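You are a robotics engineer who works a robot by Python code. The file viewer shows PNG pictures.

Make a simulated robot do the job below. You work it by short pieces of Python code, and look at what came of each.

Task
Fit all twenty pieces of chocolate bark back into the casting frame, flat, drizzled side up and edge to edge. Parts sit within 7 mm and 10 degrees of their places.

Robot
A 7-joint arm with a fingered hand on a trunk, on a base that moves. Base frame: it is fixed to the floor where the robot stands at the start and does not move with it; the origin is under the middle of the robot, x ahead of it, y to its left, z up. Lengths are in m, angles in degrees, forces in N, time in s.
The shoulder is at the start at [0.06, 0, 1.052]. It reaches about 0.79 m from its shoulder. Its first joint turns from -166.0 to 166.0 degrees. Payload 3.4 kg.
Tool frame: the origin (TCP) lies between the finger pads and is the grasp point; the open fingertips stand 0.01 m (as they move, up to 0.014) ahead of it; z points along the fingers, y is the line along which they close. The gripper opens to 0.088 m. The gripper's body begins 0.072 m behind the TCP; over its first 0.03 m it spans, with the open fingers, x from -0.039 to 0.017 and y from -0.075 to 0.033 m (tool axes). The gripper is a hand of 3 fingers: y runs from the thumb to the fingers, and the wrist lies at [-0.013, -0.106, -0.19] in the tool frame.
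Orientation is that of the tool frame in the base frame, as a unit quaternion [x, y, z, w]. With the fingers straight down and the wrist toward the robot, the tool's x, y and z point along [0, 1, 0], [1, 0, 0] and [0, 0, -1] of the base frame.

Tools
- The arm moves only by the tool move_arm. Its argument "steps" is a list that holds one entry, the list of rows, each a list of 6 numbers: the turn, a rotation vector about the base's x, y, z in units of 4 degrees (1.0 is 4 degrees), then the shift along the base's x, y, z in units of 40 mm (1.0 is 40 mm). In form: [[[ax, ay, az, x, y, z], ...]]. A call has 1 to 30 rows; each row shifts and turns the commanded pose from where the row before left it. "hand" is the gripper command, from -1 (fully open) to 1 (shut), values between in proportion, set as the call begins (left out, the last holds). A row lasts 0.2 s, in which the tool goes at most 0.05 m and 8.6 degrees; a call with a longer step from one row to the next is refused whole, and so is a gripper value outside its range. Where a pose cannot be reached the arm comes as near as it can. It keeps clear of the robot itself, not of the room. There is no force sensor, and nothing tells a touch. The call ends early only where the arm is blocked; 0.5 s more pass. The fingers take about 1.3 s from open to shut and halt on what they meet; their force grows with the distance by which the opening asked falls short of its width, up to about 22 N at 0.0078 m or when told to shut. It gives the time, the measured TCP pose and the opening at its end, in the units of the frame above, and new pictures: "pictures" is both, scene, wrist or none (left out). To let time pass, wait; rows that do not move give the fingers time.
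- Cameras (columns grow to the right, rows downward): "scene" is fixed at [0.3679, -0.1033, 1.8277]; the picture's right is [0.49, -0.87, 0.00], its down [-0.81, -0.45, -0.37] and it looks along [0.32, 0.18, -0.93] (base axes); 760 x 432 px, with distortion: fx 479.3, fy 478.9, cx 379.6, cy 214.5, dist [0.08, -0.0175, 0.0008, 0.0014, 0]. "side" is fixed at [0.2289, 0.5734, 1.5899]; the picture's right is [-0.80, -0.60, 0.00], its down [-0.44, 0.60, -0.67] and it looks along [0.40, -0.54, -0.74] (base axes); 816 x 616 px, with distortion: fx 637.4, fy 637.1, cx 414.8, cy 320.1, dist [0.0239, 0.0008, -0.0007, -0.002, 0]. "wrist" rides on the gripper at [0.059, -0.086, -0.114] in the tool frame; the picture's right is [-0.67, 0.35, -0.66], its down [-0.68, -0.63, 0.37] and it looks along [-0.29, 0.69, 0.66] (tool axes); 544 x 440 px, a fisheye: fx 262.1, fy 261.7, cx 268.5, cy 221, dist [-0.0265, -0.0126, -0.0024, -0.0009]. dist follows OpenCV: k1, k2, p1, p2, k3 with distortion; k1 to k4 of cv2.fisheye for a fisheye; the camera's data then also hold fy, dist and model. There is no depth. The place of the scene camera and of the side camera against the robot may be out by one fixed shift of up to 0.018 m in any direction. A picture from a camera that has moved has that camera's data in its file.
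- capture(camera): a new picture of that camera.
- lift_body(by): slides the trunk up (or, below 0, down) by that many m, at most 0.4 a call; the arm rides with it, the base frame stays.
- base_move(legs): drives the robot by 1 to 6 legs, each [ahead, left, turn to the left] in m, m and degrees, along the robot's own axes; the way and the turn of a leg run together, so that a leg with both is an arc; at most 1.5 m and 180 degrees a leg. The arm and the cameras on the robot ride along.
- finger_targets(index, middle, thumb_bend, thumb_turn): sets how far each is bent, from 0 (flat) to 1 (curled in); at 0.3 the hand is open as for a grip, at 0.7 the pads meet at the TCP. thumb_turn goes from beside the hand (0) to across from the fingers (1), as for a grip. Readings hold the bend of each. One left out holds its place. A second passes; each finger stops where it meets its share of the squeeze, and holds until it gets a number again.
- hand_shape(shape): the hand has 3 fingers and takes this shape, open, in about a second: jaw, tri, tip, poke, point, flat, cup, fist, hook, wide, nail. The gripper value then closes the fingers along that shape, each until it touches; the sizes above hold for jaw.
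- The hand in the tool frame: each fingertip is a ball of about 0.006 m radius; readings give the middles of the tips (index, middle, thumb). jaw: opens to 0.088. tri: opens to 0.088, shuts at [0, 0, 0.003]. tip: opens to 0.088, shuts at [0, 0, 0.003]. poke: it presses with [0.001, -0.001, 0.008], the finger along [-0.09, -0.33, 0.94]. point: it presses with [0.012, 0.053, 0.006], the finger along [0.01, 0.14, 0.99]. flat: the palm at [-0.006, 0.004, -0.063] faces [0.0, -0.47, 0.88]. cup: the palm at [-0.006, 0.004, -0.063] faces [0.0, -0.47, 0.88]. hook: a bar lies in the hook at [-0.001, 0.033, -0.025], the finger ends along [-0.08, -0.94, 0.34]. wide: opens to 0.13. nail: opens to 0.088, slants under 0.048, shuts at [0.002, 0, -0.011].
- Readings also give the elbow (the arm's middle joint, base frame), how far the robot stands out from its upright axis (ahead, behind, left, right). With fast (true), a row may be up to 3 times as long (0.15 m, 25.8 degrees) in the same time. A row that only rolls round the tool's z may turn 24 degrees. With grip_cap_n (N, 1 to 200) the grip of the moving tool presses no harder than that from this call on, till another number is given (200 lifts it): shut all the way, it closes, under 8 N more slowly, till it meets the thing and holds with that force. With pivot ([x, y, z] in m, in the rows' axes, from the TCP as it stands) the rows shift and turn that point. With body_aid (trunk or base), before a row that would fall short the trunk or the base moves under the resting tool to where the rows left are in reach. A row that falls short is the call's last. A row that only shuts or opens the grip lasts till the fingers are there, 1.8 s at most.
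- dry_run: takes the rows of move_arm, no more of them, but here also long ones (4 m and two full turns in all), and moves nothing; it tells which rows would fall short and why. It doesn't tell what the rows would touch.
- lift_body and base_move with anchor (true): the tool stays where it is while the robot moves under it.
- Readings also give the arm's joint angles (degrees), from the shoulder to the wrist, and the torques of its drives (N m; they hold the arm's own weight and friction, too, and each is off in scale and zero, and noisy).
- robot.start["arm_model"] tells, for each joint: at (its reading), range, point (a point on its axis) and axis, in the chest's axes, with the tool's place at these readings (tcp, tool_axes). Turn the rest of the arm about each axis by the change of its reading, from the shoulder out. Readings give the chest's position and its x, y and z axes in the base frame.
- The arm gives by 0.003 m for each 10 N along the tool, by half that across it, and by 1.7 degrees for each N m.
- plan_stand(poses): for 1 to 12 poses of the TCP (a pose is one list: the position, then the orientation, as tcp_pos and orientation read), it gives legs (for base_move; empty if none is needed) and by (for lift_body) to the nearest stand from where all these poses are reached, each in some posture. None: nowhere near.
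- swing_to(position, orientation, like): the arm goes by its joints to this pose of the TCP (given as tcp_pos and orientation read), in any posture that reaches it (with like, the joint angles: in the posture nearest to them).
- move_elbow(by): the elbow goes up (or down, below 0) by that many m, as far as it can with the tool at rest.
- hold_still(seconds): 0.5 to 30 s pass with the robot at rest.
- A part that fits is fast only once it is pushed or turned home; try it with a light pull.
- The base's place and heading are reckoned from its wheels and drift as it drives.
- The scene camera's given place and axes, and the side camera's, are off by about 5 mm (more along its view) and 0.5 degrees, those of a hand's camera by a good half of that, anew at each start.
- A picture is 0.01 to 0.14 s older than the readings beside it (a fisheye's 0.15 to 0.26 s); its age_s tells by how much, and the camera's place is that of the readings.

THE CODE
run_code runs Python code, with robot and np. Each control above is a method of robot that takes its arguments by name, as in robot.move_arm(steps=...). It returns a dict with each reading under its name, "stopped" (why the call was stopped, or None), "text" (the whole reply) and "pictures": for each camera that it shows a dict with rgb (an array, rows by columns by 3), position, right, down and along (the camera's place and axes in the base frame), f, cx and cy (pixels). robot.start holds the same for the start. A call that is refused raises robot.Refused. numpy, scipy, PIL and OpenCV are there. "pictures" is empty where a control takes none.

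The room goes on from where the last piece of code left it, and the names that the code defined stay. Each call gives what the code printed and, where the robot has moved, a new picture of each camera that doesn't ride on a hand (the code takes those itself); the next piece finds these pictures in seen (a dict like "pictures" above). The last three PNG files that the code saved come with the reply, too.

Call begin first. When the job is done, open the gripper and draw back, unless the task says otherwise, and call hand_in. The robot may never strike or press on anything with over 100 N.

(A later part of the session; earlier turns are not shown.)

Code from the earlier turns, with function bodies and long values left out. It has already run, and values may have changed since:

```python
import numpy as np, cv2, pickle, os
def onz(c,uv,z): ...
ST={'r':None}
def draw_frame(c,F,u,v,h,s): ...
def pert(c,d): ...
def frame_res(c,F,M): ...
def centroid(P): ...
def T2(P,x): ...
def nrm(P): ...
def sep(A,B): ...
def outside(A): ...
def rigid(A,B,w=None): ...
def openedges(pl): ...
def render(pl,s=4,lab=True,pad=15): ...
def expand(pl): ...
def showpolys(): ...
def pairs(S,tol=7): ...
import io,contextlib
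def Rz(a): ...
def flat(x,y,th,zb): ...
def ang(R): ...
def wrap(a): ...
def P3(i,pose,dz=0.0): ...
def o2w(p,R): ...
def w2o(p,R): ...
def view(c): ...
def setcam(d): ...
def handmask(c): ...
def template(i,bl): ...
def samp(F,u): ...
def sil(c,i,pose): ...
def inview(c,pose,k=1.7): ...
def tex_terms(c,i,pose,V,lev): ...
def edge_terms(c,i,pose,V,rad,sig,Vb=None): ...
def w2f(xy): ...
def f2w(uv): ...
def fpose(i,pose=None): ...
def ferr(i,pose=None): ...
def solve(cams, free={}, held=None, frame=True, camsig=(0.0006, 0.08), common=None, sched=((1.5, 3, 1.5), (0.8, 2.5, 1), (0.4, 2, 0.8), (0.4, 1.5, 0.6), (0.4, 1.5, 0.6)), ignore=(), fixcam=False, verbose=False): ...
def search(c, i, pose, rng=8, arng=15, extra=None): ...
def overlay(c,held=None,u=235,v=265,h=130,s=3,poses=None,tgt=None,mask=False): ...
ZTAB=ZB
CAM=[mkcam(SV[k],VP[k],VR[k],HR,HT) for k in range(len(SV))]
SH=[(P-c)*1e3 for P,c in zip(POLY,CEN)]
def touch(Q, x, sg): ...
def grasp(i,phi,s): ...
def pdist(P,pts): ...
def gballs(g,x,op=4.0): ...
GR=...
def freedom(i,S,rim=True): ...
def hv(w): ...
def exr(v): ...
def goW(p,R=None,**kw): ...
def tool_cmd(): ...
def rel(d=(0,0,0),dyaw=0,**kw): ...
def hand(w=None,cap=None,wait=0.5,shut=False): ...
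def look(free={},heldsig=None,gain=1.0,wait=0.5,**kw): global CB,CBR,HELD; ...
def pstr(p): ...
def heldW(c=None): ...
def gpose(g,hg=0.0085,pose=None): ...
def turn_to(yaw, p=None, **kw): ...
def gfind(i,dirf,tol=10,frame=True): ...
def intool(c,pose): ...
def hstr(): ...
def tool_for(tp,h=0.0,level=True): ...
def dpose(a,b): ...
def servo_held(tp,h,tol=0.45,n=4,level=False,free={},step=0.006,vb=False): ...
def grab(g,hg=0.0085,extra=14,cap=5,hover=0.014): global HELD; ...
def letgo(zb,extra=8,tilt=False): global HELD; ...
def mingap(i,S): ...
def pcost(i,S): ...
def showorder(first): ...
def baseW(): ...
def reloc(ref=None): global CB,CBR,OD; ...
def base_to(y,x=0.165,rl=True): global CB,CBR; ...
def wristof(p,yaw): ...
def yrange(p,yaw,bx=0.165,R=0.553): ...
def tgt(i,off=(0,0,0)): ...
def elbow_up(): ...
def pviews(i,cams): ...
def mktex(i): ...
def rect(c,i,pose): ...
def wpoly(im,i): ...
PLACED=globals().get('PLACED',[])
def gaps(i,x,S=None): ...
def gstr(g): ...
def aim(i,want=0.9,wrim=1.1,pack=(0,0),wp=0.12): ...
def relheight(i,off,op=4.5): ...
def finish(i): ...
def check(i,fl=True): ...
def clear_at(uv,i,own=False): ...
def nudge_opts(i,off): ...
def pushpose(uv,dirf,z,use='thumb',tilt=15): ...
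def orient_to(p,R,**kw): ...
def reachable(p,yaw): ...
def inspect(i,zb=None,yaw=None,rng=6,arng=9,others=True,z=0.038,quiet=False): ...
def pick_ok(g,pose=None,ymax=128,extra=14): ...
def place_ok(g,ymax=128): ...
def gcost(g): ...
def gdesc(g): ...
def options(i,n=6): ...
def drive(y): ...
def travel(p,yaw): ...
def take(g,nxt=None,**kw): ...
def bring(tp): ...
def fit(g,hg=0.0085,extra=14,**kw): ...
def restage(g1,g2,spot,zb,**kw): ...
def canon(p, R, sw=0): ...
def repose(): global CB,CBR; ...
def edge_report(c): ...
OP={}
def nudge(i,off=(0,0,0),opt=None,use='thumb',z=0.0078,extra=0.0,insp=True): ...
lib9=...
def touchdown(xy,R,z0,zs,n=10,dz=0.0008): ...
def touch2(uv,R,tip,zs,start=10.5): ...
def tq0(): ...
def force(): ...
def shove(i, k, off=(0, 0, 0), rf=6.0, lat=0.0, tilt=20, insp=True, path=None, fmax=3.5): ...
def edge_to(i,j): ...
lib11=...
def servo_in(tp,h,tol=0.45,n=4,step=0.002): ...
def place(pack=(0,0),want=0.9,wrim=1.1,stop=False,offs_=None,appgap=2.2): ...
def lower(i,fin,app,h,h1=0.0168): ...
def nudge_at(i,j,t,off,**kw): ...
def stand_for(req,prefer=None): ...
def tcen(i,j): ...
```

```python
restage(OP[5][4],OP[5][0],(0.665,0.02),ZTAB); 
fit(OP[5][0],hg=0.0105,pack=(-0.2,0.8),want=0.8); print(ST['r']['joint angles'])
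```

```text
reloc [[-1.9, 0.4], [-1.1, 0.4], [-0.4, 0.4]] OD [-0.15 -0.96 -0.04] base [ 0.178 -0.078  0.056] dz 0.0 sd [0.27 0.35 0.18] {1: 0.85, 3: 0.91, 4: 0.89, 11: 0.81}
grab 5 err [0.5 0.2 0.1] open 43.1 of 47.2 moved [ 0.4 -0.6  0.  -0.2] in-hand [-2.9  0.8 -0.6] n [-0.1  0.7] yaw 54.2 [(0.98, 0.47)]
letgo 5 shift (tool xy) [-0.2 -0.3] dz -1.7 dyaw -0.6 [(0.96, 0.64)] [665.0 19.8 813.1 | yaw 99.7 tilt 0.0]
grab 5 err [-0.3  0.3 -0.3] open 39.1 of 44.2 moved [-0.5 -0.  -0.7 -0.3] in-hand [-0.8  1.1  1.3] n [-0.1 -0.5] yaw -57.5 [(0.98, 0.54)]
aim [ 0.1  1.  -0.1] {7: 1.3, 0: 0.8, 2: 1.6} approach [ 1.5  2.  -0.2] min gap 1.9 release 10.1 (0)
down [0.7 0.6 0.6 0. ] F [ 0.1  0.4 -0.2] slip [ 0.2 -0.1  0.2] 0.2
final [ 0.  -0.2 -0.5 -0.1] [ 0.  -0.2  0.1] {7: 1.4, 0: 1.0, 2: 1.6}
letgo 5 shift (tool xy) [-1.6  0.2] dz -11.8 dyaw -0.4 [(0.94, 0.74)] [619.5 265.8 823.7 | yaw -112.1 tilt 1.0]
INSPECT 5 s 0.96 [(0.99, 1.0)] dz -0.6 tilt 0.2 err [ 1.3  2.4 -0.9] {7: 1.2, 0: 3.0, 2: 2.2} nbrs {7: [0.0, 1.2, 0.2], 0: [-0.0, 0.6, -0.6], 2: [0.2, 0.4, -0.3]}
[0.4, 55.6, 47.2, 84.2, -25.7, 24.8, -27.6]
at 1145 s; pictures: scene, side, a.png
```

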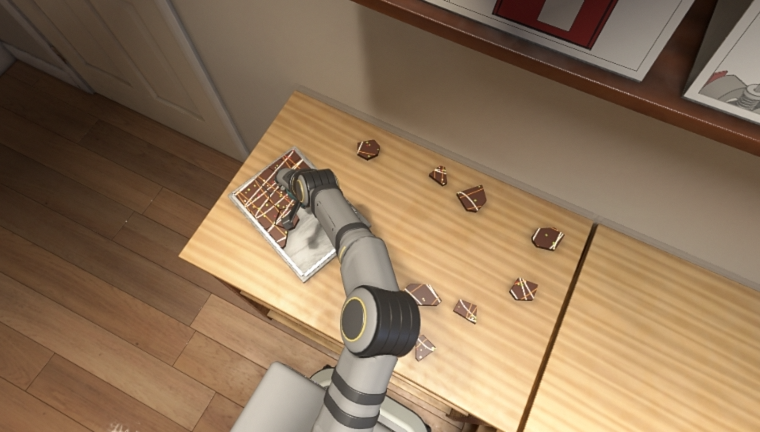

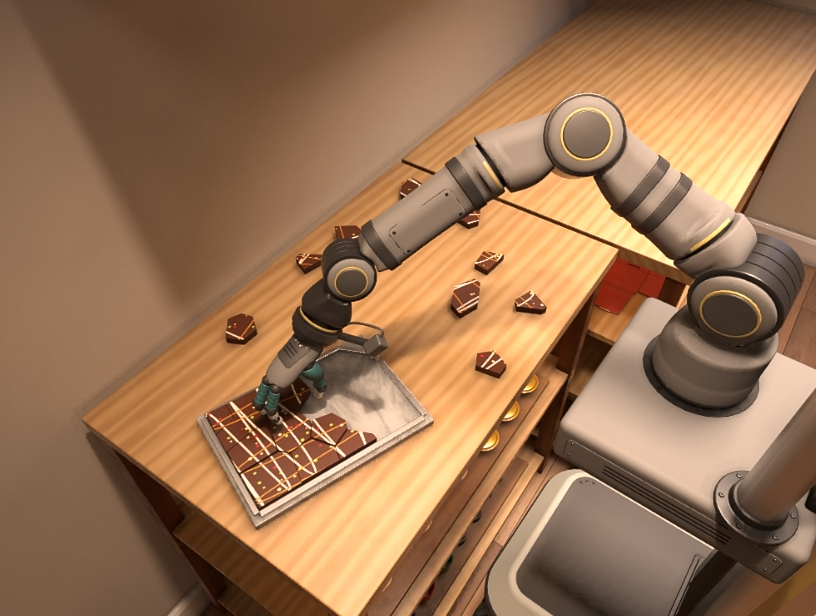

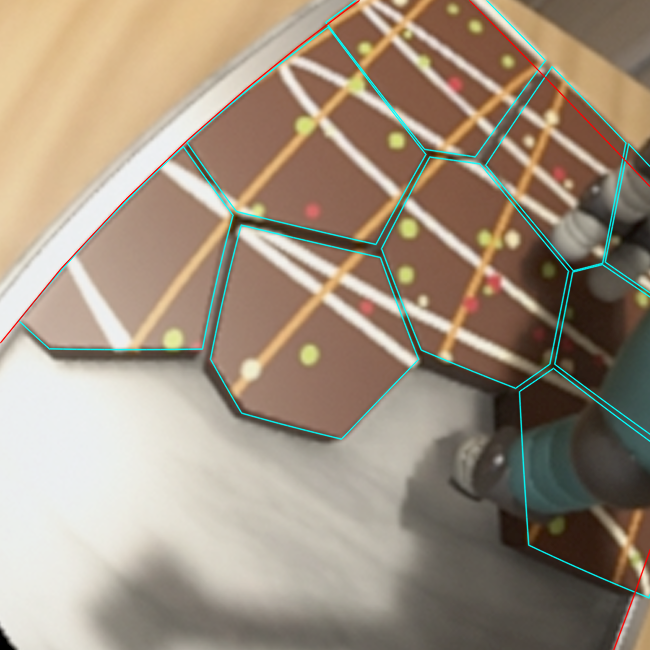

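```python
nudge_at(5,17,tcen(5,17),(-0.4,0.7,0))
def pickable(i,n=3):
    out=[]
    for g in GR[i]:
        if any(abs(wrap(g['phi']-h['phi']))<12 for h in out): continue
        a=pick_ok(g)
        if a and a[1][1]>-0.075:
            out.append(g); b=place_ok(g); print('  P%d'%(len(out)-1),gdesc(g),round(a[0]),[float(v) for v in a[1]],'place',b and round(b[0]))
            if len(out)>=n: break
    return out
PK={}
for i in (1,4): print('piece',i); OP[i]=options(i,3); PK[i]=pickable(i)
```

```text
nudge 5 edge 5 t 0.50 dir -154 e 2.3 [-0.2]
INSPECT 5 s 0.96 [(0.99, 1.0)] dz -0.8 tilt 0.0 err [-0.5  1.6 -0.2] {7: 0.3, 0: 0.9, 2: 2.4} nbrs {7: [0.1, 1.3, 0.2], 0: [0.0, 0.6, -0.6], 2: [0.3, 0.4, -0.3]}
piece 1
0 dir 192 phi 112 s 0 q 8 w 53 a [5, 5, 5] mg [9, 4, 10] blk [7] c 6.4 | pick None place (84, -0.14, 0.42)
1 dir 12 phi 292 s 0 q 8 w 53 a [-5, -5, -5] mg [3, 4, 12] blk [7] c 6.5 | pick None place (-96, -0.03, 0.42)
2 dir 128 phi 48 s 0 q 13 w 45 a [-6, -6, -9] mg [11, 14, 9] blk [12] c 8.7 | pick None place (20, -0.14, 0.42)
  P0 dir 124 phi 44 s 0 q 17 w 45 a [-2, -2, -13] mg [13, 12, 7] blk [12] c 11.1 44 [0.053, 0.178] place 16
  P1 dir 32 phi 312 s 0 q 18 w 54 a [27, -25, 15] mg [4, 7, 5] blk [7] c 13.0 -48 [0.135, 0.404] place -76
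  P2 dir 68 phi 348 s -6 q 20 w 50 a [-9, -9, -11] mg [4, 4, 12] blk [5, 12] c 15.2 -12 [-0.01, 0.415] place -40
piece 4
0 dir 357 phi 316 s 0 q 14 w 57 a [-6, -6, -10] mg [17, 8, 22] blk [12] c 9.4 | pick (-44, -0.14, 0.119) place (-111, 0.01, 0.42)
1 dir 177 phi 136 s 0 q 14 w 57 a [10, 10, 6] mg [16, 14, 15] blk [12] c 9.9 | pick None place (69, -0.14, 0.42)
2 dir 269 phi 228 s -4 q 19 w 53 a [29, -30, 0] mg [6, 4, 27] blk [] c 10.7 | pick None place None
  P0 dir 357 phi 316 s 0 q 14 w 57 a [-6, -6, -10] mg [17, 8, 22] blk [12] c 9.4 -44 [-0.14, 0.119] place -111
  P1 dir 9 phi 328 s 0 q 24 w 58 a [-18, -18, 2] mg [9, 15, 17] blk [12] c 20.4 -32 [-0.14, 0.137] place -99
  P2 dir 73 phi 32 s 2 q 25 w 56 a [16, 16, 14] mg [30, 18, 5] blk [] c 18.9 32 [-0.14, -0.004] place -35
at 1161 s; pictures: scene, side, a.png
```

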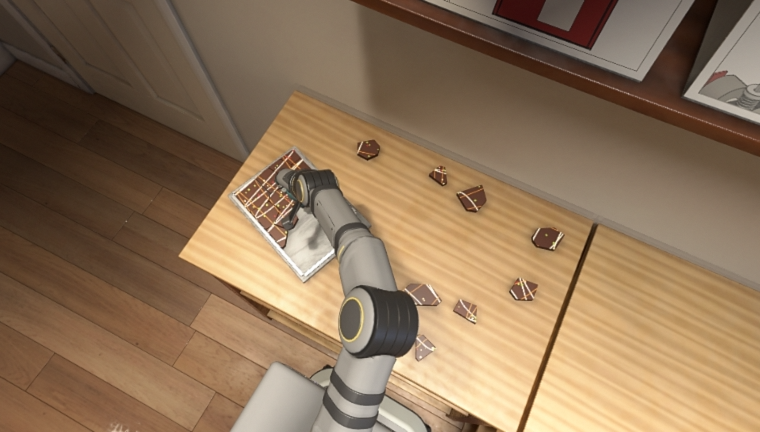

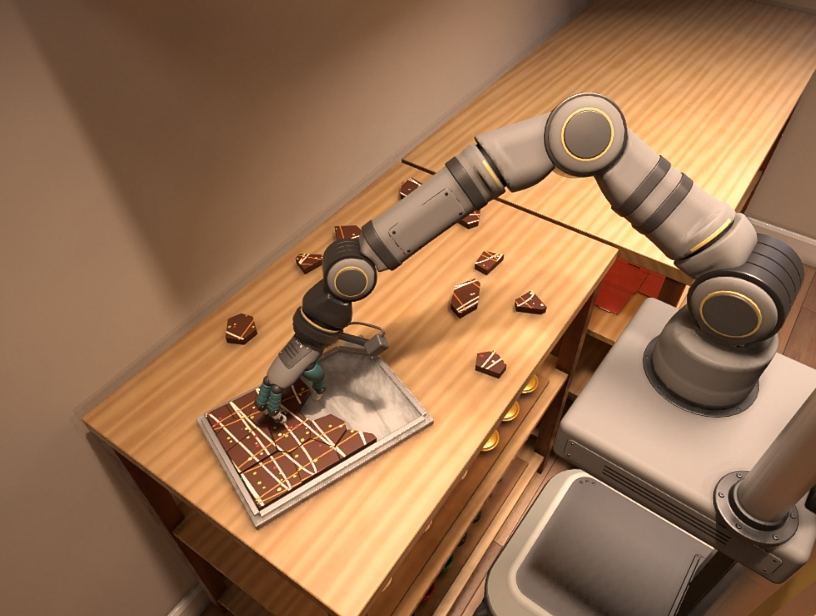

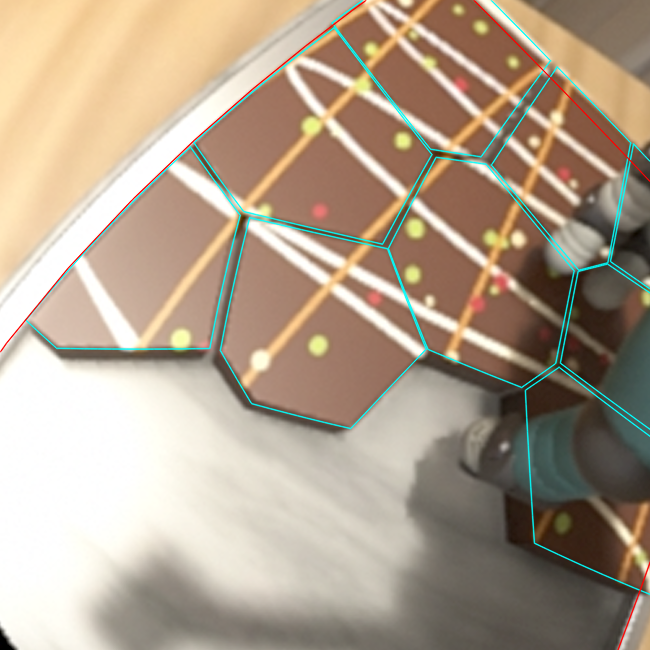

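```python
fit(PK[1][0],hg=0.0105,pack=(-0.3,1.0),want=0.8); print(ST['r']['joint angles'])
```

```text
reloc [[-0.4, -1.1], [-1.1, -0.4], [-0.4, -0.4]] OD [ 0.41 -3.53  0.08] base [ 0.181  0.056 -0.12 ] dz 0.1 sd [0.2  0.17 0.13] {1: 0.89, 3: 0.89, 4: 0.83, 5: 0.92, 7: 0.87, 8: 0.68, 9: 0.81, 12: 0.97, 15: 0.71, 16: 0.88, 18: 0.91, 'fr': 144}
grab 1 err [ 0.2 -0.6  0.1] open 41.0 of 45.2 moved [-0.7  0.1 -0.8 -0.7] in-hand [0.  1.  1.8] n [-0.4  0.8] yaw 134.9 [(0.98, 0.56)]
aim [-0.   1.5 -0.1] {12: 0.9, 7: 0.8, 5: 0.8} approach [ 2.6  2.1 -0.3] min gap 1.9 release 9.9 (12)
down [-0.1  0.3  0.4  0. ] F [ 0.4  0.1 -0.4] slip [-0.  0.  0.] 0.0
final [-0.2 -0.3  0.4 -0. ] [ 0.6  0.1 -0.7] {12: 1.1, 7: 1.1, 5: 0.8}
letgo 1 shift (tool xy) [ 0.6 -1.1] dz -9.0 dyaw 1.5 [(0.91, 0.76)] [658.2 242.6 827.2 | yaw -26.6 tilt 3.9]
INSPECT 1 s 0.98 [(0.99, 1.0)] dz 0.4 tilt 0.5 err [ 0.   0.8 -0.4] {12: 1.4, 7: 1.1, 5: 0.7} nbrs {16: [-0.8, 1.3, 0.3], 12: [0.2, 1.4, -0.6], 7: [-0.3, 1.3, -0.3], 2: [0.6, 0.6, -0.5], 5: [-0.3, 1.2, -0.3]}
[17.6, 37.3, 36.5, 107.8, -24.9, 8.1, -7.5]
at 1206 s; pictures: scene, side, a.png
```

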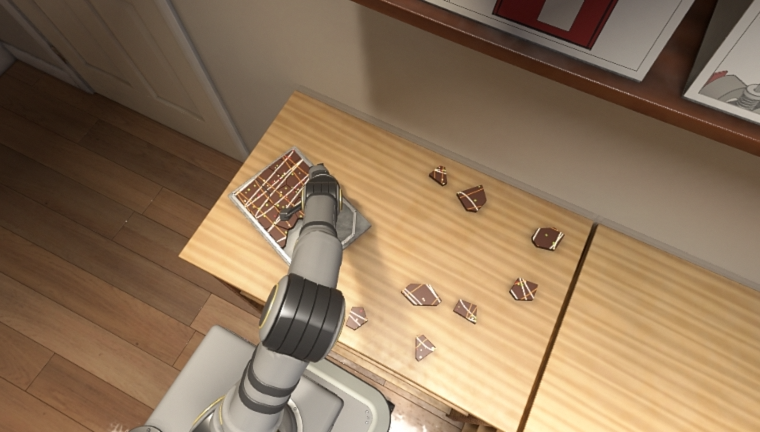

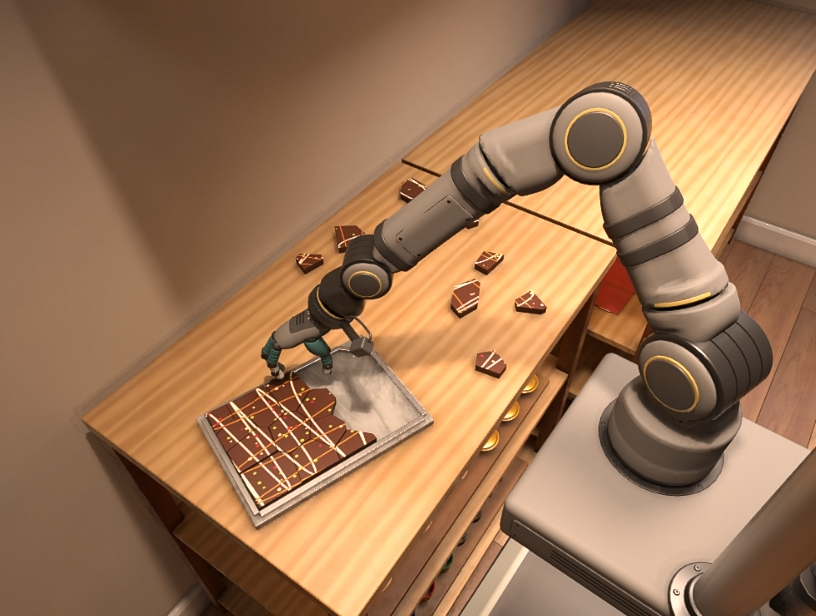

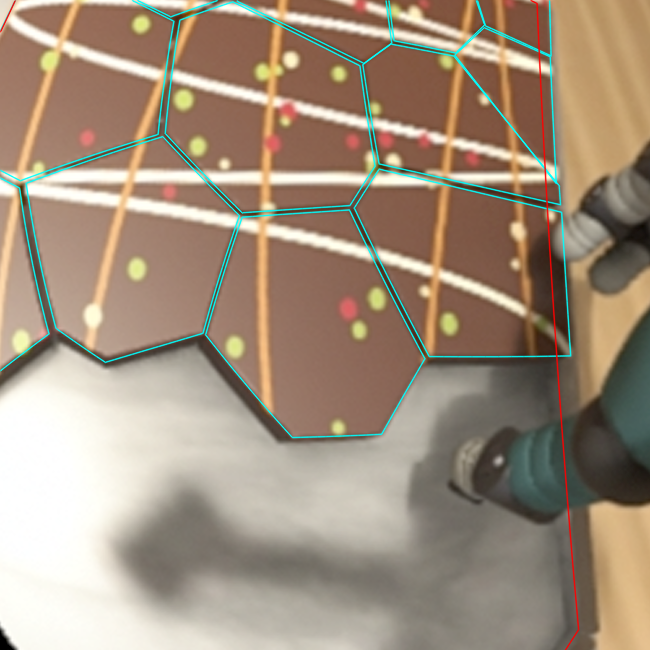

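```python
nudge_at(12,4,0.55,(-1.4,1.2,0),insp=False); nudge_at(1,11,tcen(1,11),(-1.6,1.0,0),insp=False); inspect(12); inspect(1)
nudge_at(2,3,tcen(2,3),(-0.8,-0.3,0))
fit(PK[4][0],hg=0.0105,pack=(-1.0,0.0),want=0.8,wrim=1.7); print(ST['r']['joint angles'])
```

```text
nudge 12 edge 2 t 0.56 dir -173 e 1.7 [1.0, -0.7]
nudge 1 edge 3 t 0.39 dir -173 e 1.6 [0.9, 0.9, 0.1]
INSPECT 12 s 0.95 [(0.96, 1.0)] dz -0.2 tilt 0.7 err [-1.7  1.1  0. ] {18: 7.4, 16: -0.2, 7: 0.4, 1: 1.6, 'r3': 0.8} nbrs {18: [-0.2, 0.4, -0.4], 16: [-0.6, 1.3, 0.3], 7: [-0.7, 1.2, -0.5], 1: [-1.2, 0.5, -0.4]}
INSPECT 1 s 0.98 [(0.99, 1.0)] dz 0.3 tilt 0.6 err [-1.3  0.6 -0.2] {12: 1.7, 7: 0.2, 5: 0.3} nbrs {16: [-0.7, 1.2, 0.0], 12: [-2.0, 1.3, 0.3], 7: [-0.8, 1.2, -0.4], 2: [0.6, 0.8, -0.2], 5: [-0.4, 1.1, -0.3]}
nudge 2 edge 2 t 0.66 dir -136 e 1.8 [0.4]
INSPECT 2 s 0.93 [(0.99, 1.0)] dz -0.3 tilt 1.5 err [-0.2  0.  -0. ] {0: 0.8, 5: 1.9, 'r0': 2.0} nbrs {0: [0.1, 0.6, -0.5], 5: [-0.6, 0.9, -0.0], 1: [-1.3, 0.6, -0.2]}
grab 4 err [-0.6 -0.4  0.6] open 52.9 of 56.6 moved [ 1.4 -1.1 -0.3 -0.1] in-hand [0.9 1.3 2.2] n [ 0.1 -0.2] yaw 46.0 [(0.97, 0.6)]
aim [-1.  0. -0.] {12: 1.7, 1: 0.8, 'r3': 1.9} approach [ 1.  0. -0.] min gap 1.9 release 9.7 (12)
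down [-0.8 -0.4 -0.2  0.3] F [-0.5  0.2  1. ] slip [0.1 0.  0.1] 1.4
final [ 1.  -1.   0.3 -0.1] [-0.   0.1 -0.2] {12: 2.5, 1: 2.2, 'r3': 0.7}
letgo 4 shift (tool xy) [-0.9  1.8] dz -13.1 dyaw 2.2 [(0.89, 0.8)] [696.3 197.2 822.7 | yaw -64.8 tilt 3.9]
INSPECT 4 s 0.98 [(0.98, 1.0)] dz -0.8 tilt 1.0 err [-0.7  0.9  1.7] {12: 1.5, 1: 2.0, 'r3': 0.0} nbrs {12: [-2.0, 1.3, 0.2], 1: [-1.8, 0.1, 0.2]}
[-42.1, 30.9, -27.2, 113.3, -45.2, 14.3, 83.6]
at 1305 s; pictures: scene, side, a.png
```

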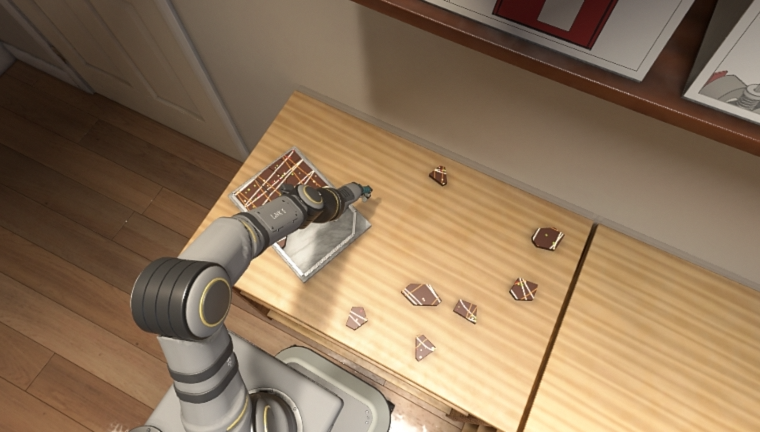

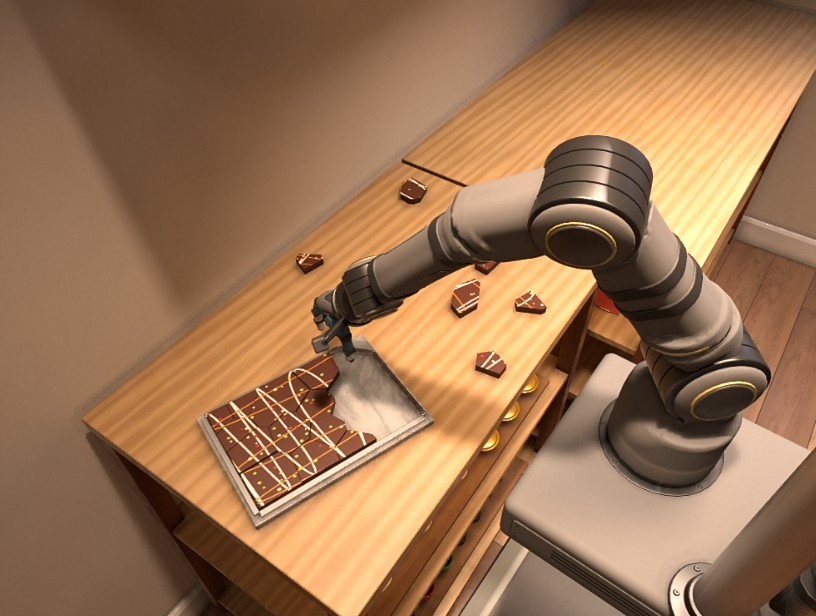

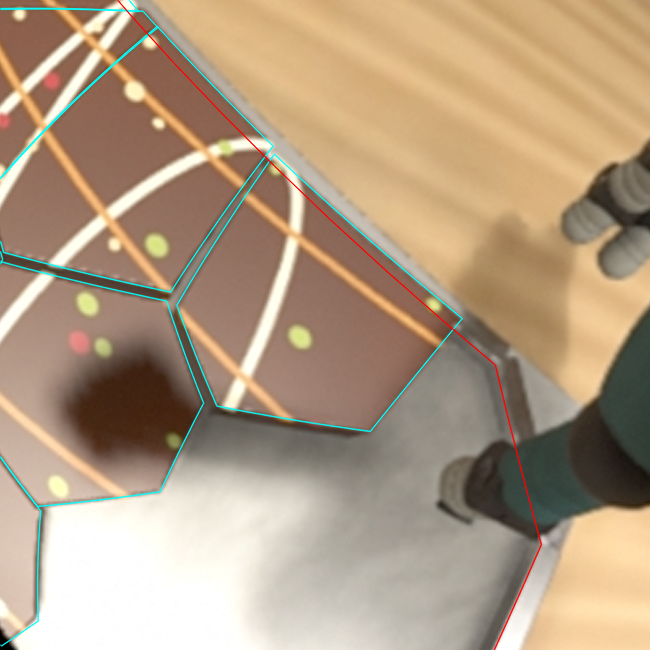

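```python
lib11=lib11.replace("cb=CB.copy(); c,o=look(); F=force()","cb=CB.copy(); c,o=look(gain=0.8 if k==0 else 0.55); F=force()").replace("def servo_in(tp,h,tol=0.45,n=4,","def servo_in(tp,h,tol=0.45,n=7,").replace("h1,tol=0.5,n=5)","h1,tol=0.5,n=7)")
lib9=lib9.replace("c,o=look(free)\n","c,o=look(free,gain=1.0 if k==0 else 0.6)\n"); exec(lib9); exec(lib11); open('lib9.py','w').write(lib9); open('lib11.py','w').write(lib11)
nudge_at(4,13,0.3,(-2.2,0.5,0))
buf=io.StringIO()
for pre in ([],[13,11],[17,3,19]):
    buf=io.StringIO()
    with contextlib.redirect_stdout(buf): showorder(PLACED+pre)
    print('\n'.join(buf.getvalue().split('\n')[13:]))
```

```text
nudge 4 edge 3 t 0.29 dir 171 e 1.4 [-0.0]
INSPECT 4 s 0.98 [(0.98, 1.0)] dz -0.2 tilt 0.5 err [-1.3  0.8  1.5] {12: 0.8, 1: 1.6, 'r3': 0.3} nbrs {12: [-1.8, 1.2, 0.1], 1: [-1.7, 0.1, 0.1]}
13 c 6.4 q 4 dir 225 blk [] rim 1 gap 1.48 nb [4]
11 c 8.3 q 10 dir 123 blk [4] rim 0 gap 1.70 nb [1, 4, 13]
17 c 16.2 q 21 dir 173 blk [1, 5] rim 0 gap 1.76 nb [1, 5, 11]
3 c 4.9 q 11 dir 217 blk [2] rim 0 gap 2.08 nb [2, 5, 17]
19 c 6.2 q 18 dir 258 blk [] rim 1 gap 2.35 nb [2, 3]
14 c 11.8 q 18 dir 102 blk [] rim 1 gap 1.48 nb [19]
6 c 25.3 q 3 dir 357 blk [11, 17] rim 1 gap 1.00 nb [3, 11, 13, 14, 17, 19]
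total 172.8022861527434

13 c 6.4 q 4 dir 225 blk [] rim 1 gap 1.48 nb [4]
11 c 8.3 q 10 dir 123 blk [4] rim 0 gap 1.70 nb [1, 4, 13]
17 c 16.2 q 21 dir 173 blk [1, 5] rim 0 gap 1.76 nb [1, 5, 11]
3 c 4.9 q 11 dir 217 blk [2] rim 0 gap 2.08 nb [2, 5, 17]
19 c 6.2 q 18 dir 258 blk [] rim 1 gap 2.35 nb [2, 3]
14 c 11.8 q 18 dir 102 blk [] rim 1 gap 1.48 nb [19]
6 c 25.3 q 3 dir 357 blk [11, 17] rim 1 gap 1.00 nb [3, 11, 13, 14, 17, 19]
total 172.8022861527434

17 c 12.8 q 21 dir 173 blk [1, 5] rim 0 gap 2.98 nb [1, 5]
3 c 4.9 q 11 dir 217 blk [2] rim 0 gap 2.08 nb [2, 5, 17]
19 c 6.2 q 18 dir 258 blk [] rim 1 gap 2.35 nb [2, 3]
11 c 4.3 q 10 dir 123 blk [4] rim 0 gap 2.13 nb [1, 4, 17]
14 c 11.8 q 18 dir 102 blk [] rim 1 gap 1.48 nb [19]
6 c 23.6 q 3 dir 357 blk [11, 17] rim 1 gap 1.05 nb [3, 11, 14, 17, 19]
13 c 19.3 q 4 dir 225 blk [11] rim 1 gap 1.21 nb [4, 6, 11]
total 176.57662317576936
at 1326 s; pictures: scene, side, a.png
```

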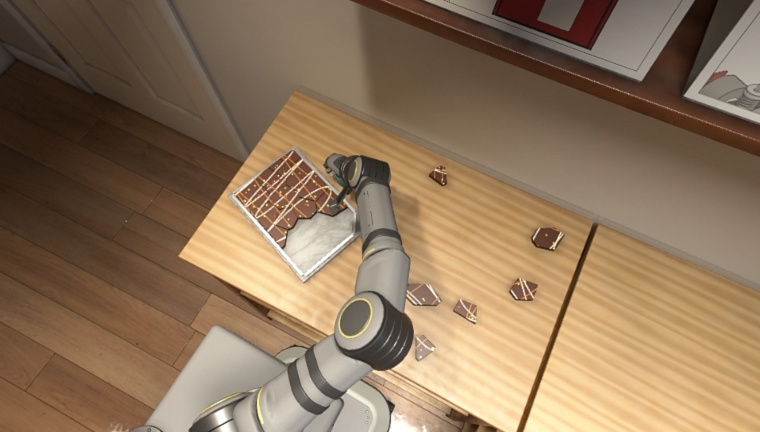

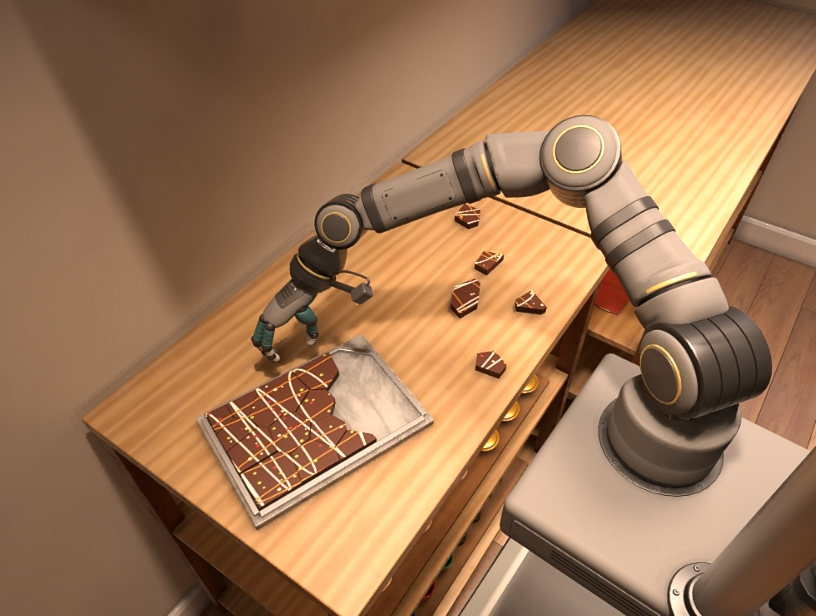

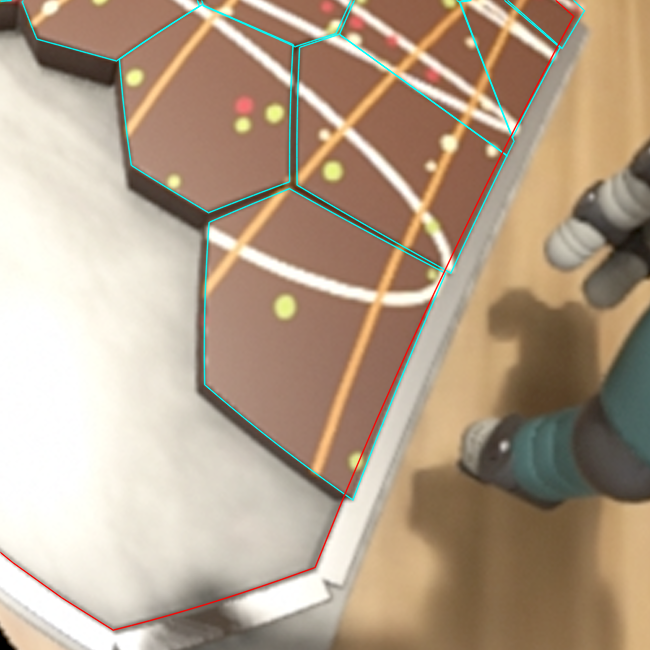

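```python
for i in (13,11,17): print('piece',i); OP[i]=options(i,5)
```

```text
piece 13
0 dir 45 phi 208 s 2 q 5 w 43 a [0, 0, 3] mg [23, 11, 17] blk [] c 1.6 | pick None place (-63, -0.14, 0.42)
1 dir 221 phi 24 s 0 q 5 w 43 a [1, 1, -4] mg [17, 10, 15] blk [] c 1.7 | pick (24, -0.14, 0.356) place (113, -0.14, 0.356)
2 dir 169 phi 332 s -4 q 16 w 55 a [2, 2, -11] mg [4, 19, 5] blk [4] c 10.6 | pick (-28, -0.14, 0.42) place (61, -0.14, 0.42)
3 dir 349 phi 152 s -2 q 15 w 56 a [11, 11, -2] mg [4, 19, 5] blk [4] c 10.9 | pick None place (-119, -0.07, 0.42)
4 dir 25 phi 188 s -8 q 27 w 44 a [20, -25, -17] mg [6, 5, 18] blk [] c 18.6 | pick None place (-83, -0.14, 0.42)
piece 11
0 dir 123 phi 88 s 0 q 10 w 46 a [-6, -6, -7] mg [9, 11, 10] blk [4] c 7.2 | pick None place (15, -0.14, 0.42)
1 dir 51 phi 16 s 0 q 16 w 43 a [-9, -9, -11] mg [5, 21, 12] blk [] c 7.9 | pick (16, -0.14, 0.103) place (-57, -0.14, 0.42)
2 dir 303 phi 268 s 2 q 11 w 46 a [7, 7, 6] mg [16, 4, 17] blk [4] c 8.0 | pick (-92, -0.14, 0.135) place None
3 dir 231 phi 196 s 2 q 18 w 43 a [11, 11, 9] mg [12, 6, 15] blk [] c 9.2 | pick None place (123, -0.14, 0.412)
4 dir 211 phi 176 s -2 q 22 w 45 a [31, -24, -11] mg [7, 4, 21] blk [1] c 17.2 | pick None place (103, -0.14, 0.42)
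piece 17
0 dir 173 phi 356 s 0 q 21 w 45 a [32, -36, -4] mg [4, 6, 10] blk [1, 5] c 16.1 | pick (-4, -0.14, 0.42) place (65, -0.14, 0.42)
1 dir 29 phi 212 s -4 q 22 w 43 a [34, -32, 4] mg [6, 4, 5] blk [5] c 16.9 | pick None place (-79, -0.125, 0.42)
2 dir 241 phi 64 s -4 q 23 w 37 a [37, -36, -2] mg [5, 5, 13] blk [5] c 17.6 | pick (64, -0.14, 0.42) place None
3 dir 101 phi 284 s 2 q 23 w 36 a [36, -38, 3] mg [5, 4, 17] blk [1] c 17.8 | pick (-76, -0.14, 0.42) place (-7, -0.14, 0.42)
4 dir 61 phi 244 s 4 q 24 w 41 a [2, 2, -2] mg [5, 13, 0] blk [2, 5] c 18.4 | pick (-116, -0.14, 0.42) place (-47, -0.14, 0.42)
at 1326 s; pictures: none, as the robot has not moved
```

```python
fit(OP[13][1],hg=0.0105,pack=(0.0,0.5),want=1.0,wrim=1.3); print(ST['r']['joint angles'])
```

```text
grab 13 err [-0.5  0.2 -0.3] open 38.7 of 43.4 moved [-1.3 -0.7 -0.2 -0.2] in-hand [-0.3 -1.7  1.3] n [-0.1  0.1] yaw 114.3 [(0.99, 0.52)]
aim [0.  0.5 0. ] {4: 2.0, 'r1': 1.9, 'r2': 1.6, 'r3': 1.4} approach [-0.1 -0.2  0. ] min gap 2.0 release 2.6 (rim)
down [-0.7 -0.  -0.7  0.3] F [-0.1 -0.3  1.3] slip [-0. -0. -0.] 0.1
final [-0.3  0.   0.7 -0.3] [ 0.1 -0.1  0. ] {4: 2.1, 'r1': 1.9, 'r2': 1.6, 'r3': 1.6}
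letgo 13 shift (tool xy) [0.2 0.1] dz -3.3 dyaw 0.2 [(0.97, 0.65)] [665.2 150.2 825.9 | yaw 88.7 tilt 1.9]
INSPECT 13 s 0.97 [(0.99, 1.0)] dz -0.2 tilt 0.1 err [ 0.6  0.8 -1.1] {4: 2.6, 'r1': 1.3, 'r2': 0.4, 'r3': 0.8} nbrs {4: [-1.4, 0.7, 1.5]}
[46.5, 65.9, 66.9, 92.8, -33.3, 40.1, -53.5]
at 1363 s; pictures: scene, side, a.png
```

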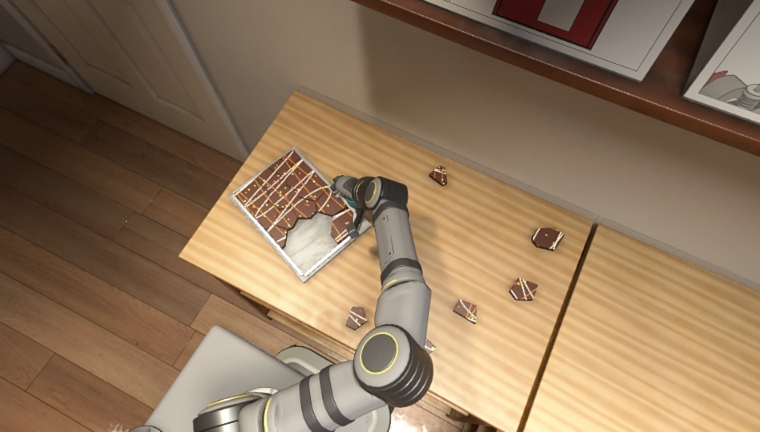

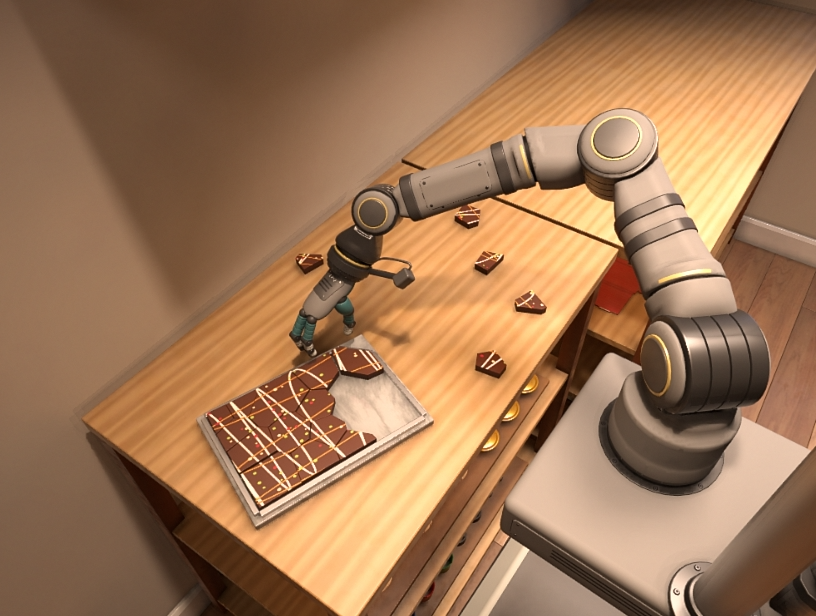

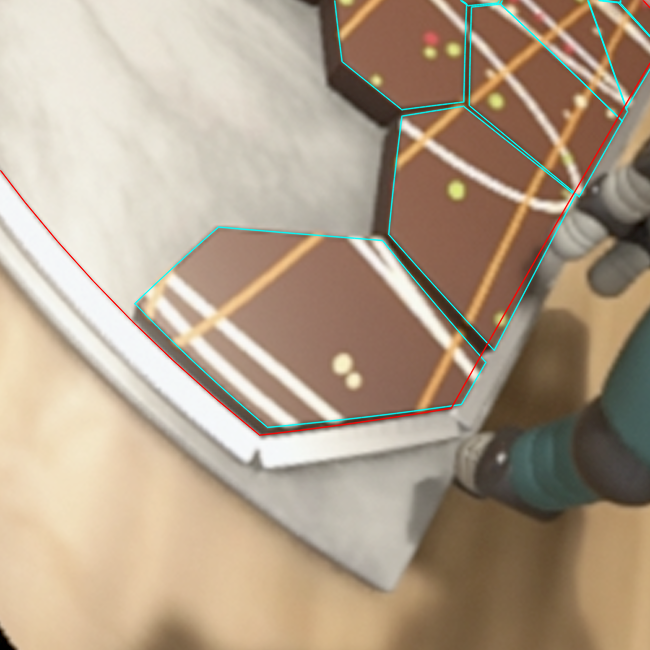

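```python
fit(OP[11][1],hg=0.0105,pack=(-1.5,1.0),want=0.8); print(ST['r']['joint angles'])
```

```text
grab 11 err [-0.7  0.2  0.1] open 37.5 of 43.5 moved [-2.  -0.2 -0.5  0. ] in-hand [-0.1 -1.5  1.9] n [-1.3  0.8] yaw 105.8 [(0.92, 0.53)]
aim [-1.3  0.7  0.1] {1: 1.2, 4: 0.8, 13: 2.0} approach [-0.4 -0.4 -0.2] min gap 2.1 release 9.9 (13)
down [ 0.2  0.1 -0.  -0.2] F [ 0.4 -0.1 -0.2] slip [-0.  0.  0.] 0.1
final [0.1 0.3 0.2 0.3] [-0.1 -0.1  0.4] {1: 0.9, 4: 0.7, 13: 2.1}
letgo 11 shift (tool xy) [0.4 0.8] dz -11.3 dyaw 0.4 [(0.98, 0.77)] [649.3 191.9 824.7 | yaw -72.0 tilt 1.1]
INSPECT 11 s 0.92 [(0.99, 1.0)] dz -0.5 tilt 0.7 err [-2.4  1.4  0. ] {1: 0.5, 4: 0.5, 13: 2.5} nbrs {12: [-2.0, 1.4, 0.3], 5: [-0.4, 0.6, 0.0], 1: [-1.8, 0.2, 0.2], 4: [-1.7, 1.5, 1.1], 13: [0.6, 1.0, -1.2]}
[-36.6, 22.5, -18.3, 124.2, -71.1, 17.3, 107.6]
at 1404 s; pictures: scene, side, a.png
```

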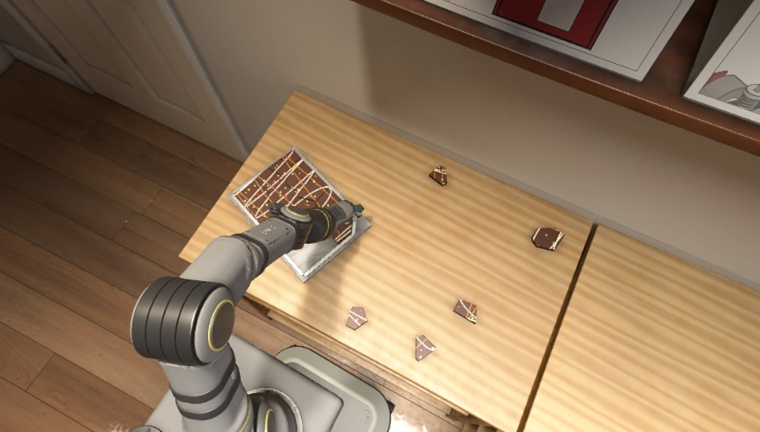

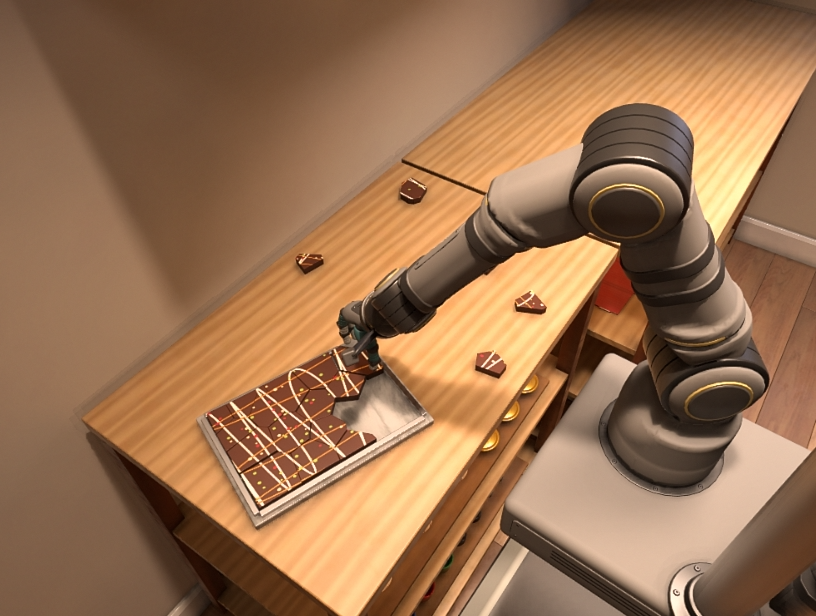

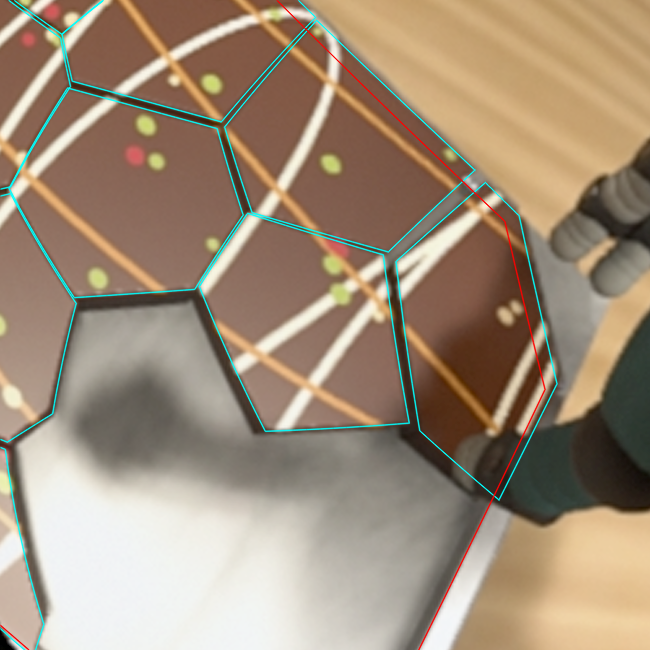

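```python
fit(OP[17][0],hg=0.0105,pack=(-1.2,0.5),want=0.8); print(ST['r']['joint angles'])
for i in (3,19): print('piece',i); OP[i]=options(i,5); PK[i]=pickable(i)
```

```text
reloc [[1.1, -1.1], [1.1, -1.9], [1.1, -1.1]] OD [ 1.18 -1.85 -0.1 ] base [ 0.178  0.35  -0.102] dz -0.6 sd [0.12 0.13 0.16] {1: 0.81, 4: 0.96, 7: 0.98, 8: 0.98, 9: 0.99, 11: 0.96, 12: 0.87, 13: 0.98, 16: 0.95, 18: 0.96, 'fr': 78}
grab 17 err [-0.2 -1.8  0.1] open 40.9 of 45.1 moved [ 1.1 -0.5 -0.7  0.2] in-hand [1.3 1.7 1.9] n [0.  0.1] yaw 85.6 [(0.98, 0.63)]
aim [-1.   0.6  0. ] {5: 0.8, 1: 1.2, 11: 1.1} approach [ 1.  -1.3  0. ] min gap 1.8 release 9.5 (5)
down [-0.8  0.2 -0.4  0.5] F [-0.4 -0.2  0.4] slip [0.2 0.1 0.1] 1.2
final [-0.2  0.  -0.2  0.9] [-0.1 -0.   0.4] {5: 0.6, 1: 1.3, 11: 1.0}
letgo 17 shift (tool xy) [-3.2  3.8] dz -16.1 dyaw 0.3 [(0.93, 0.91)] [625.6 223.1 819.1 | yaw 69.9 tilt 6.1]
INSPECT 17 s 0.98 [(0.98, 1.0)] dz -0.5 tilt 0.2 err [ 0.3  1.7 -1.4] {5: 1.9, 1: 1.0, 11: 0.4} nbrs {2: [-0.1, 0.2, -0.1], 5: [-0.4, 0.5, -0.0], 1: [-1.7, 0.0, 0.1], 4: [-1.7, 1.5, 1.1], 13: [1.1, 0.8, -1.2], 11: [-1.2, 2.0, -0.6]}
[74.6, 72.3, 71.9, 88.2, -33.7, 57.3, -74.1]
piece 3
0 dir 217 phi 64 s 4 q 11 w 42 a [6, 6, 3] mg [9, 10, 6] blk [2] c 7.6 | pick None place (109, -0.14, 0.42)
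1 dir 329 phi 176 s -6 q 18 w 37 a [-7, -7, -10] mg [17, 9, 5] blk [5] c 12.7 | pick None place None
2 dir 97 phi 304 s 4 q 24 w 40 a [0, 0, 3] mg [7, 17, 0] blk [2, 17] c 18.6 | pick None place (-11, -0.14, 0.42)
3 dir 129 phi 336 s 6 q 24 w 35 a [30, -32, -13] mg [3, 7, 9] blk [5, 17] c 20.0 | pick (-24, -0.069, 0.176) place (21, -0.14, 0.42)
4 dir 149 phi 356 s 6 q 25 w 37 a [10, -14, 7] mg [0, 0, 17] blk [2, 5, 17] c 21.2 | pick (-4, -0.12, 0.155) place (41, -0.14, 0.42)
  P0 dir 129 phi 336 s 6 q 24 w 35 a [30, -32, -13] mg [3, 7, 9] blk [5, 17] c 20.0 -24 [-0.069, 0.176] place 21
  P1 dir 149 phi 356 s 6 q 25 w 37 a [10, -14, 7] mg [0, 0, 17] blk [2, 5, 17] c 21.2 -4 [-0.12, 0.155] place 41
  P2 dir 117 phi 324 s -2 q 37 w 32 a [-20, -20, -25] mg [5, 18, 13] blk [5, 17] c 40.7 -36 [-0.035, 0.171] place 9
piece 19
0 dir 10 phi 344 s -6 q 13 w 44 a [-1, -1, 5] mg [16, 7, 4] blk [2] c 8.4 | pick (-16, -0.14, 0.42) place (-98, -0.14, 0.42)
1 dir 258 phi 232 s 2 q 18 w 41 a [11, 11, 8] mg [16, 13, 6] blk [] c 10.0 | pick (-128, -0.14, 0.416) place None
2 dir 142 phi 116 s 0 q 24 w 42 a [0, 0, -5] mg [14, 13, 0] blk [] c 15.3 | pick (116, -0.14, 0.226) place (34, -0.14, 0.42)
3 dir 82 phi 56 s -4 q 24 w 40 a [8, -12, -7] mg [0, 1, 20] blk [] c 16.8 | pick (56, -0.14, 0.289) place (-26, -0.14, 0.42)
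4 dir 322 phi 296 s 0 q 30 w 36 a [47, -53, 0] mg [5, 4, 21] blk [] c 22.8 | pick (-64, -0.14, 0.42) place None
  P0 dir 10 phi 344 s -6 q 13 w 44 a [-1, -1, 5] mg [16, 7, 4] blk [2] c 8.4 -16 [-0.14, 0.42] place -98
  P1 dir 258 phi 232 s 2 q 18 w 41 a [11, 11, 8] mg [16, 13, 6] blk [] c 10.0 -128 [-0.14, 0.416] place None
  P2 dir 22 phi 356 s 0 q 24 w 45 a [-13, -13, 17] mg [5, 17, 4] blk [2] c 20.1 -4 [-0.14, 0.404] place -86
at 1456 s; pictures: scene, side, a.png
```

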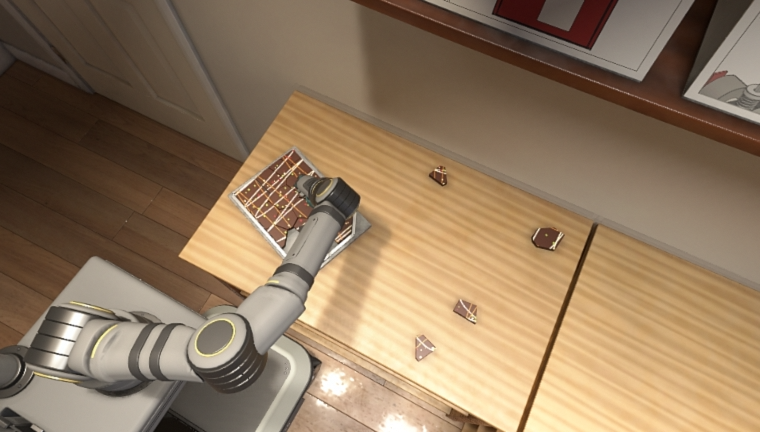

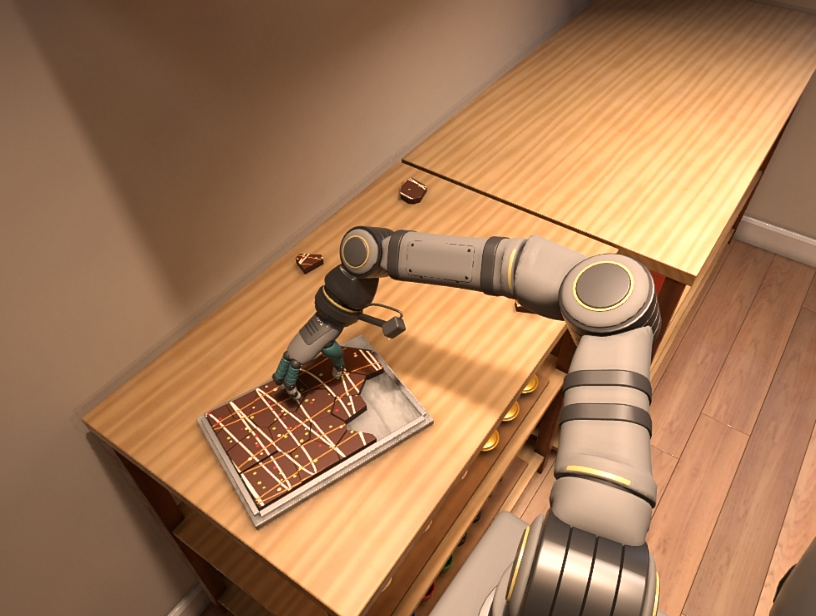

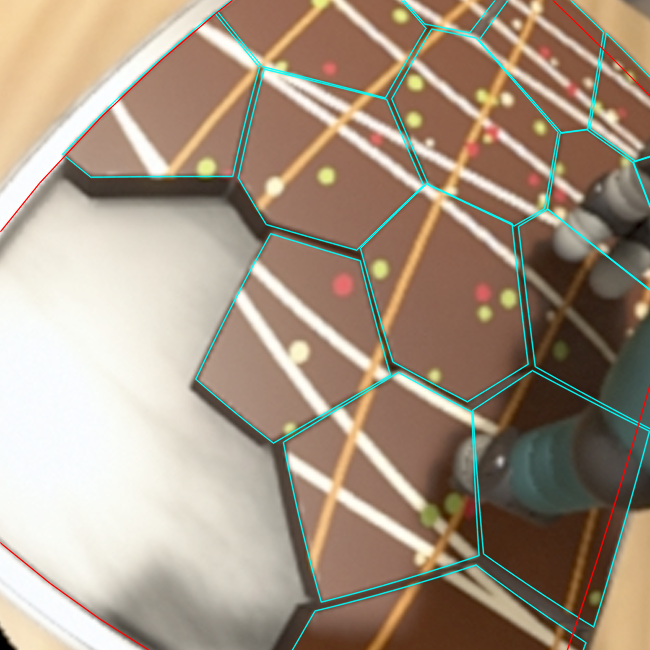

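```python
nudge_at(17,6,0.5,(-1.6,1.2,0))
cands=[g for g in GR[3] if abs(g['s'])<=2][:4]
for g in cands: print(gdesc(g),place_ok(g))
g3=[g for g in cands if place_ok(g)][0]
restage(PK[3][0],g3,(0.665,0.02),ZTAB,extra=12); print(pick_ok(g3))
```

```text
nudge 17 edge 1 t 0.50 dir 178 e 1.8 [-0.5]
INSPECT 17 s 0.98 [(0.98, 1.0)] dz -0.5 tilt 0.1 err [-1.2  1.2 -1.2] {5: 0.5, 1: -0.0, 11: 1.6} nbrs {2: [-0.1, 0.0, -0.1], 5: [-0.4, 0.3, -0.2], 1: [-1.5, -0.1, 0.0], 4: [-1.7, 1.5, 1.1], 13: [1.3, 0.5, -1.2], 11: [-0.9, 1.9, -0.8]}
dir 217 phi 64 s 2 q 11 w 43 a [6, 6, 3] mg [11, 8, 4] blk [2, 17] c 8.1 (109.1453055143601, (-0.14, 0.42))
dir 213 phi 60 s 2 q 14 w 43 a [10, 10, -1] mg [13, 7, 6] blk [2] c 10.0 (105.1453055143601, (-0.14, 0.42))
dir 213 phi 60 s 0 q 14 w 43 a [10, 10, -1] mg [15, 5, 4] blk [2, 5] c 10.1 (105.1453055143601, (-0.14, 0.42))
dir 217 phi 64 s 0 q 18 w 43 a [6, 6, 3] mg [13, 6, 2] blk [2, 17] c 13.1 (109.1453055143601, (-0.14, 0.42))
reloc [[0.4, 1.1], [0.4, 1.9], [-0.4, 1.9]] OD [ 1.27 -1.08 -0.12] base [0.182 0.112 0.28 ] dz 0.1 sd [0.15 0.13 0.13] {1: 0.97, 3: 0.86, 4: 0.99, 5: 0.96, 7: 0.94, 8: 0.79, 9: 0.85, 10: 0.8, 11: 0.98, 12: 0.98, 13: 0.99, 15: 0.81, 16: 0.94, 17: 1.0, 18: 0.95, 'fr': 101}
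grab 3 err [0.2 0.6 0.2] open 31.5 of 35.4 moved [ 0.1  0.1 -0.3 -1.2] in-hand [-6.7 -0.7 -0.3] n [0.2 0.4] yaw 67.0 [(0.99, 0.35)]
letgo 3 shift (tool xy) [ 0.3 -0.8] dz -0.5 dyaw 0.2 [(0.98, 0.52)] [664.8 20.6 813.1 | yaw -10.2 tilt 0.0]
(53.77117882006586, (-0.14, np.float64(0.352)))
at 1504 s; pictures: scene, side, a.png
```

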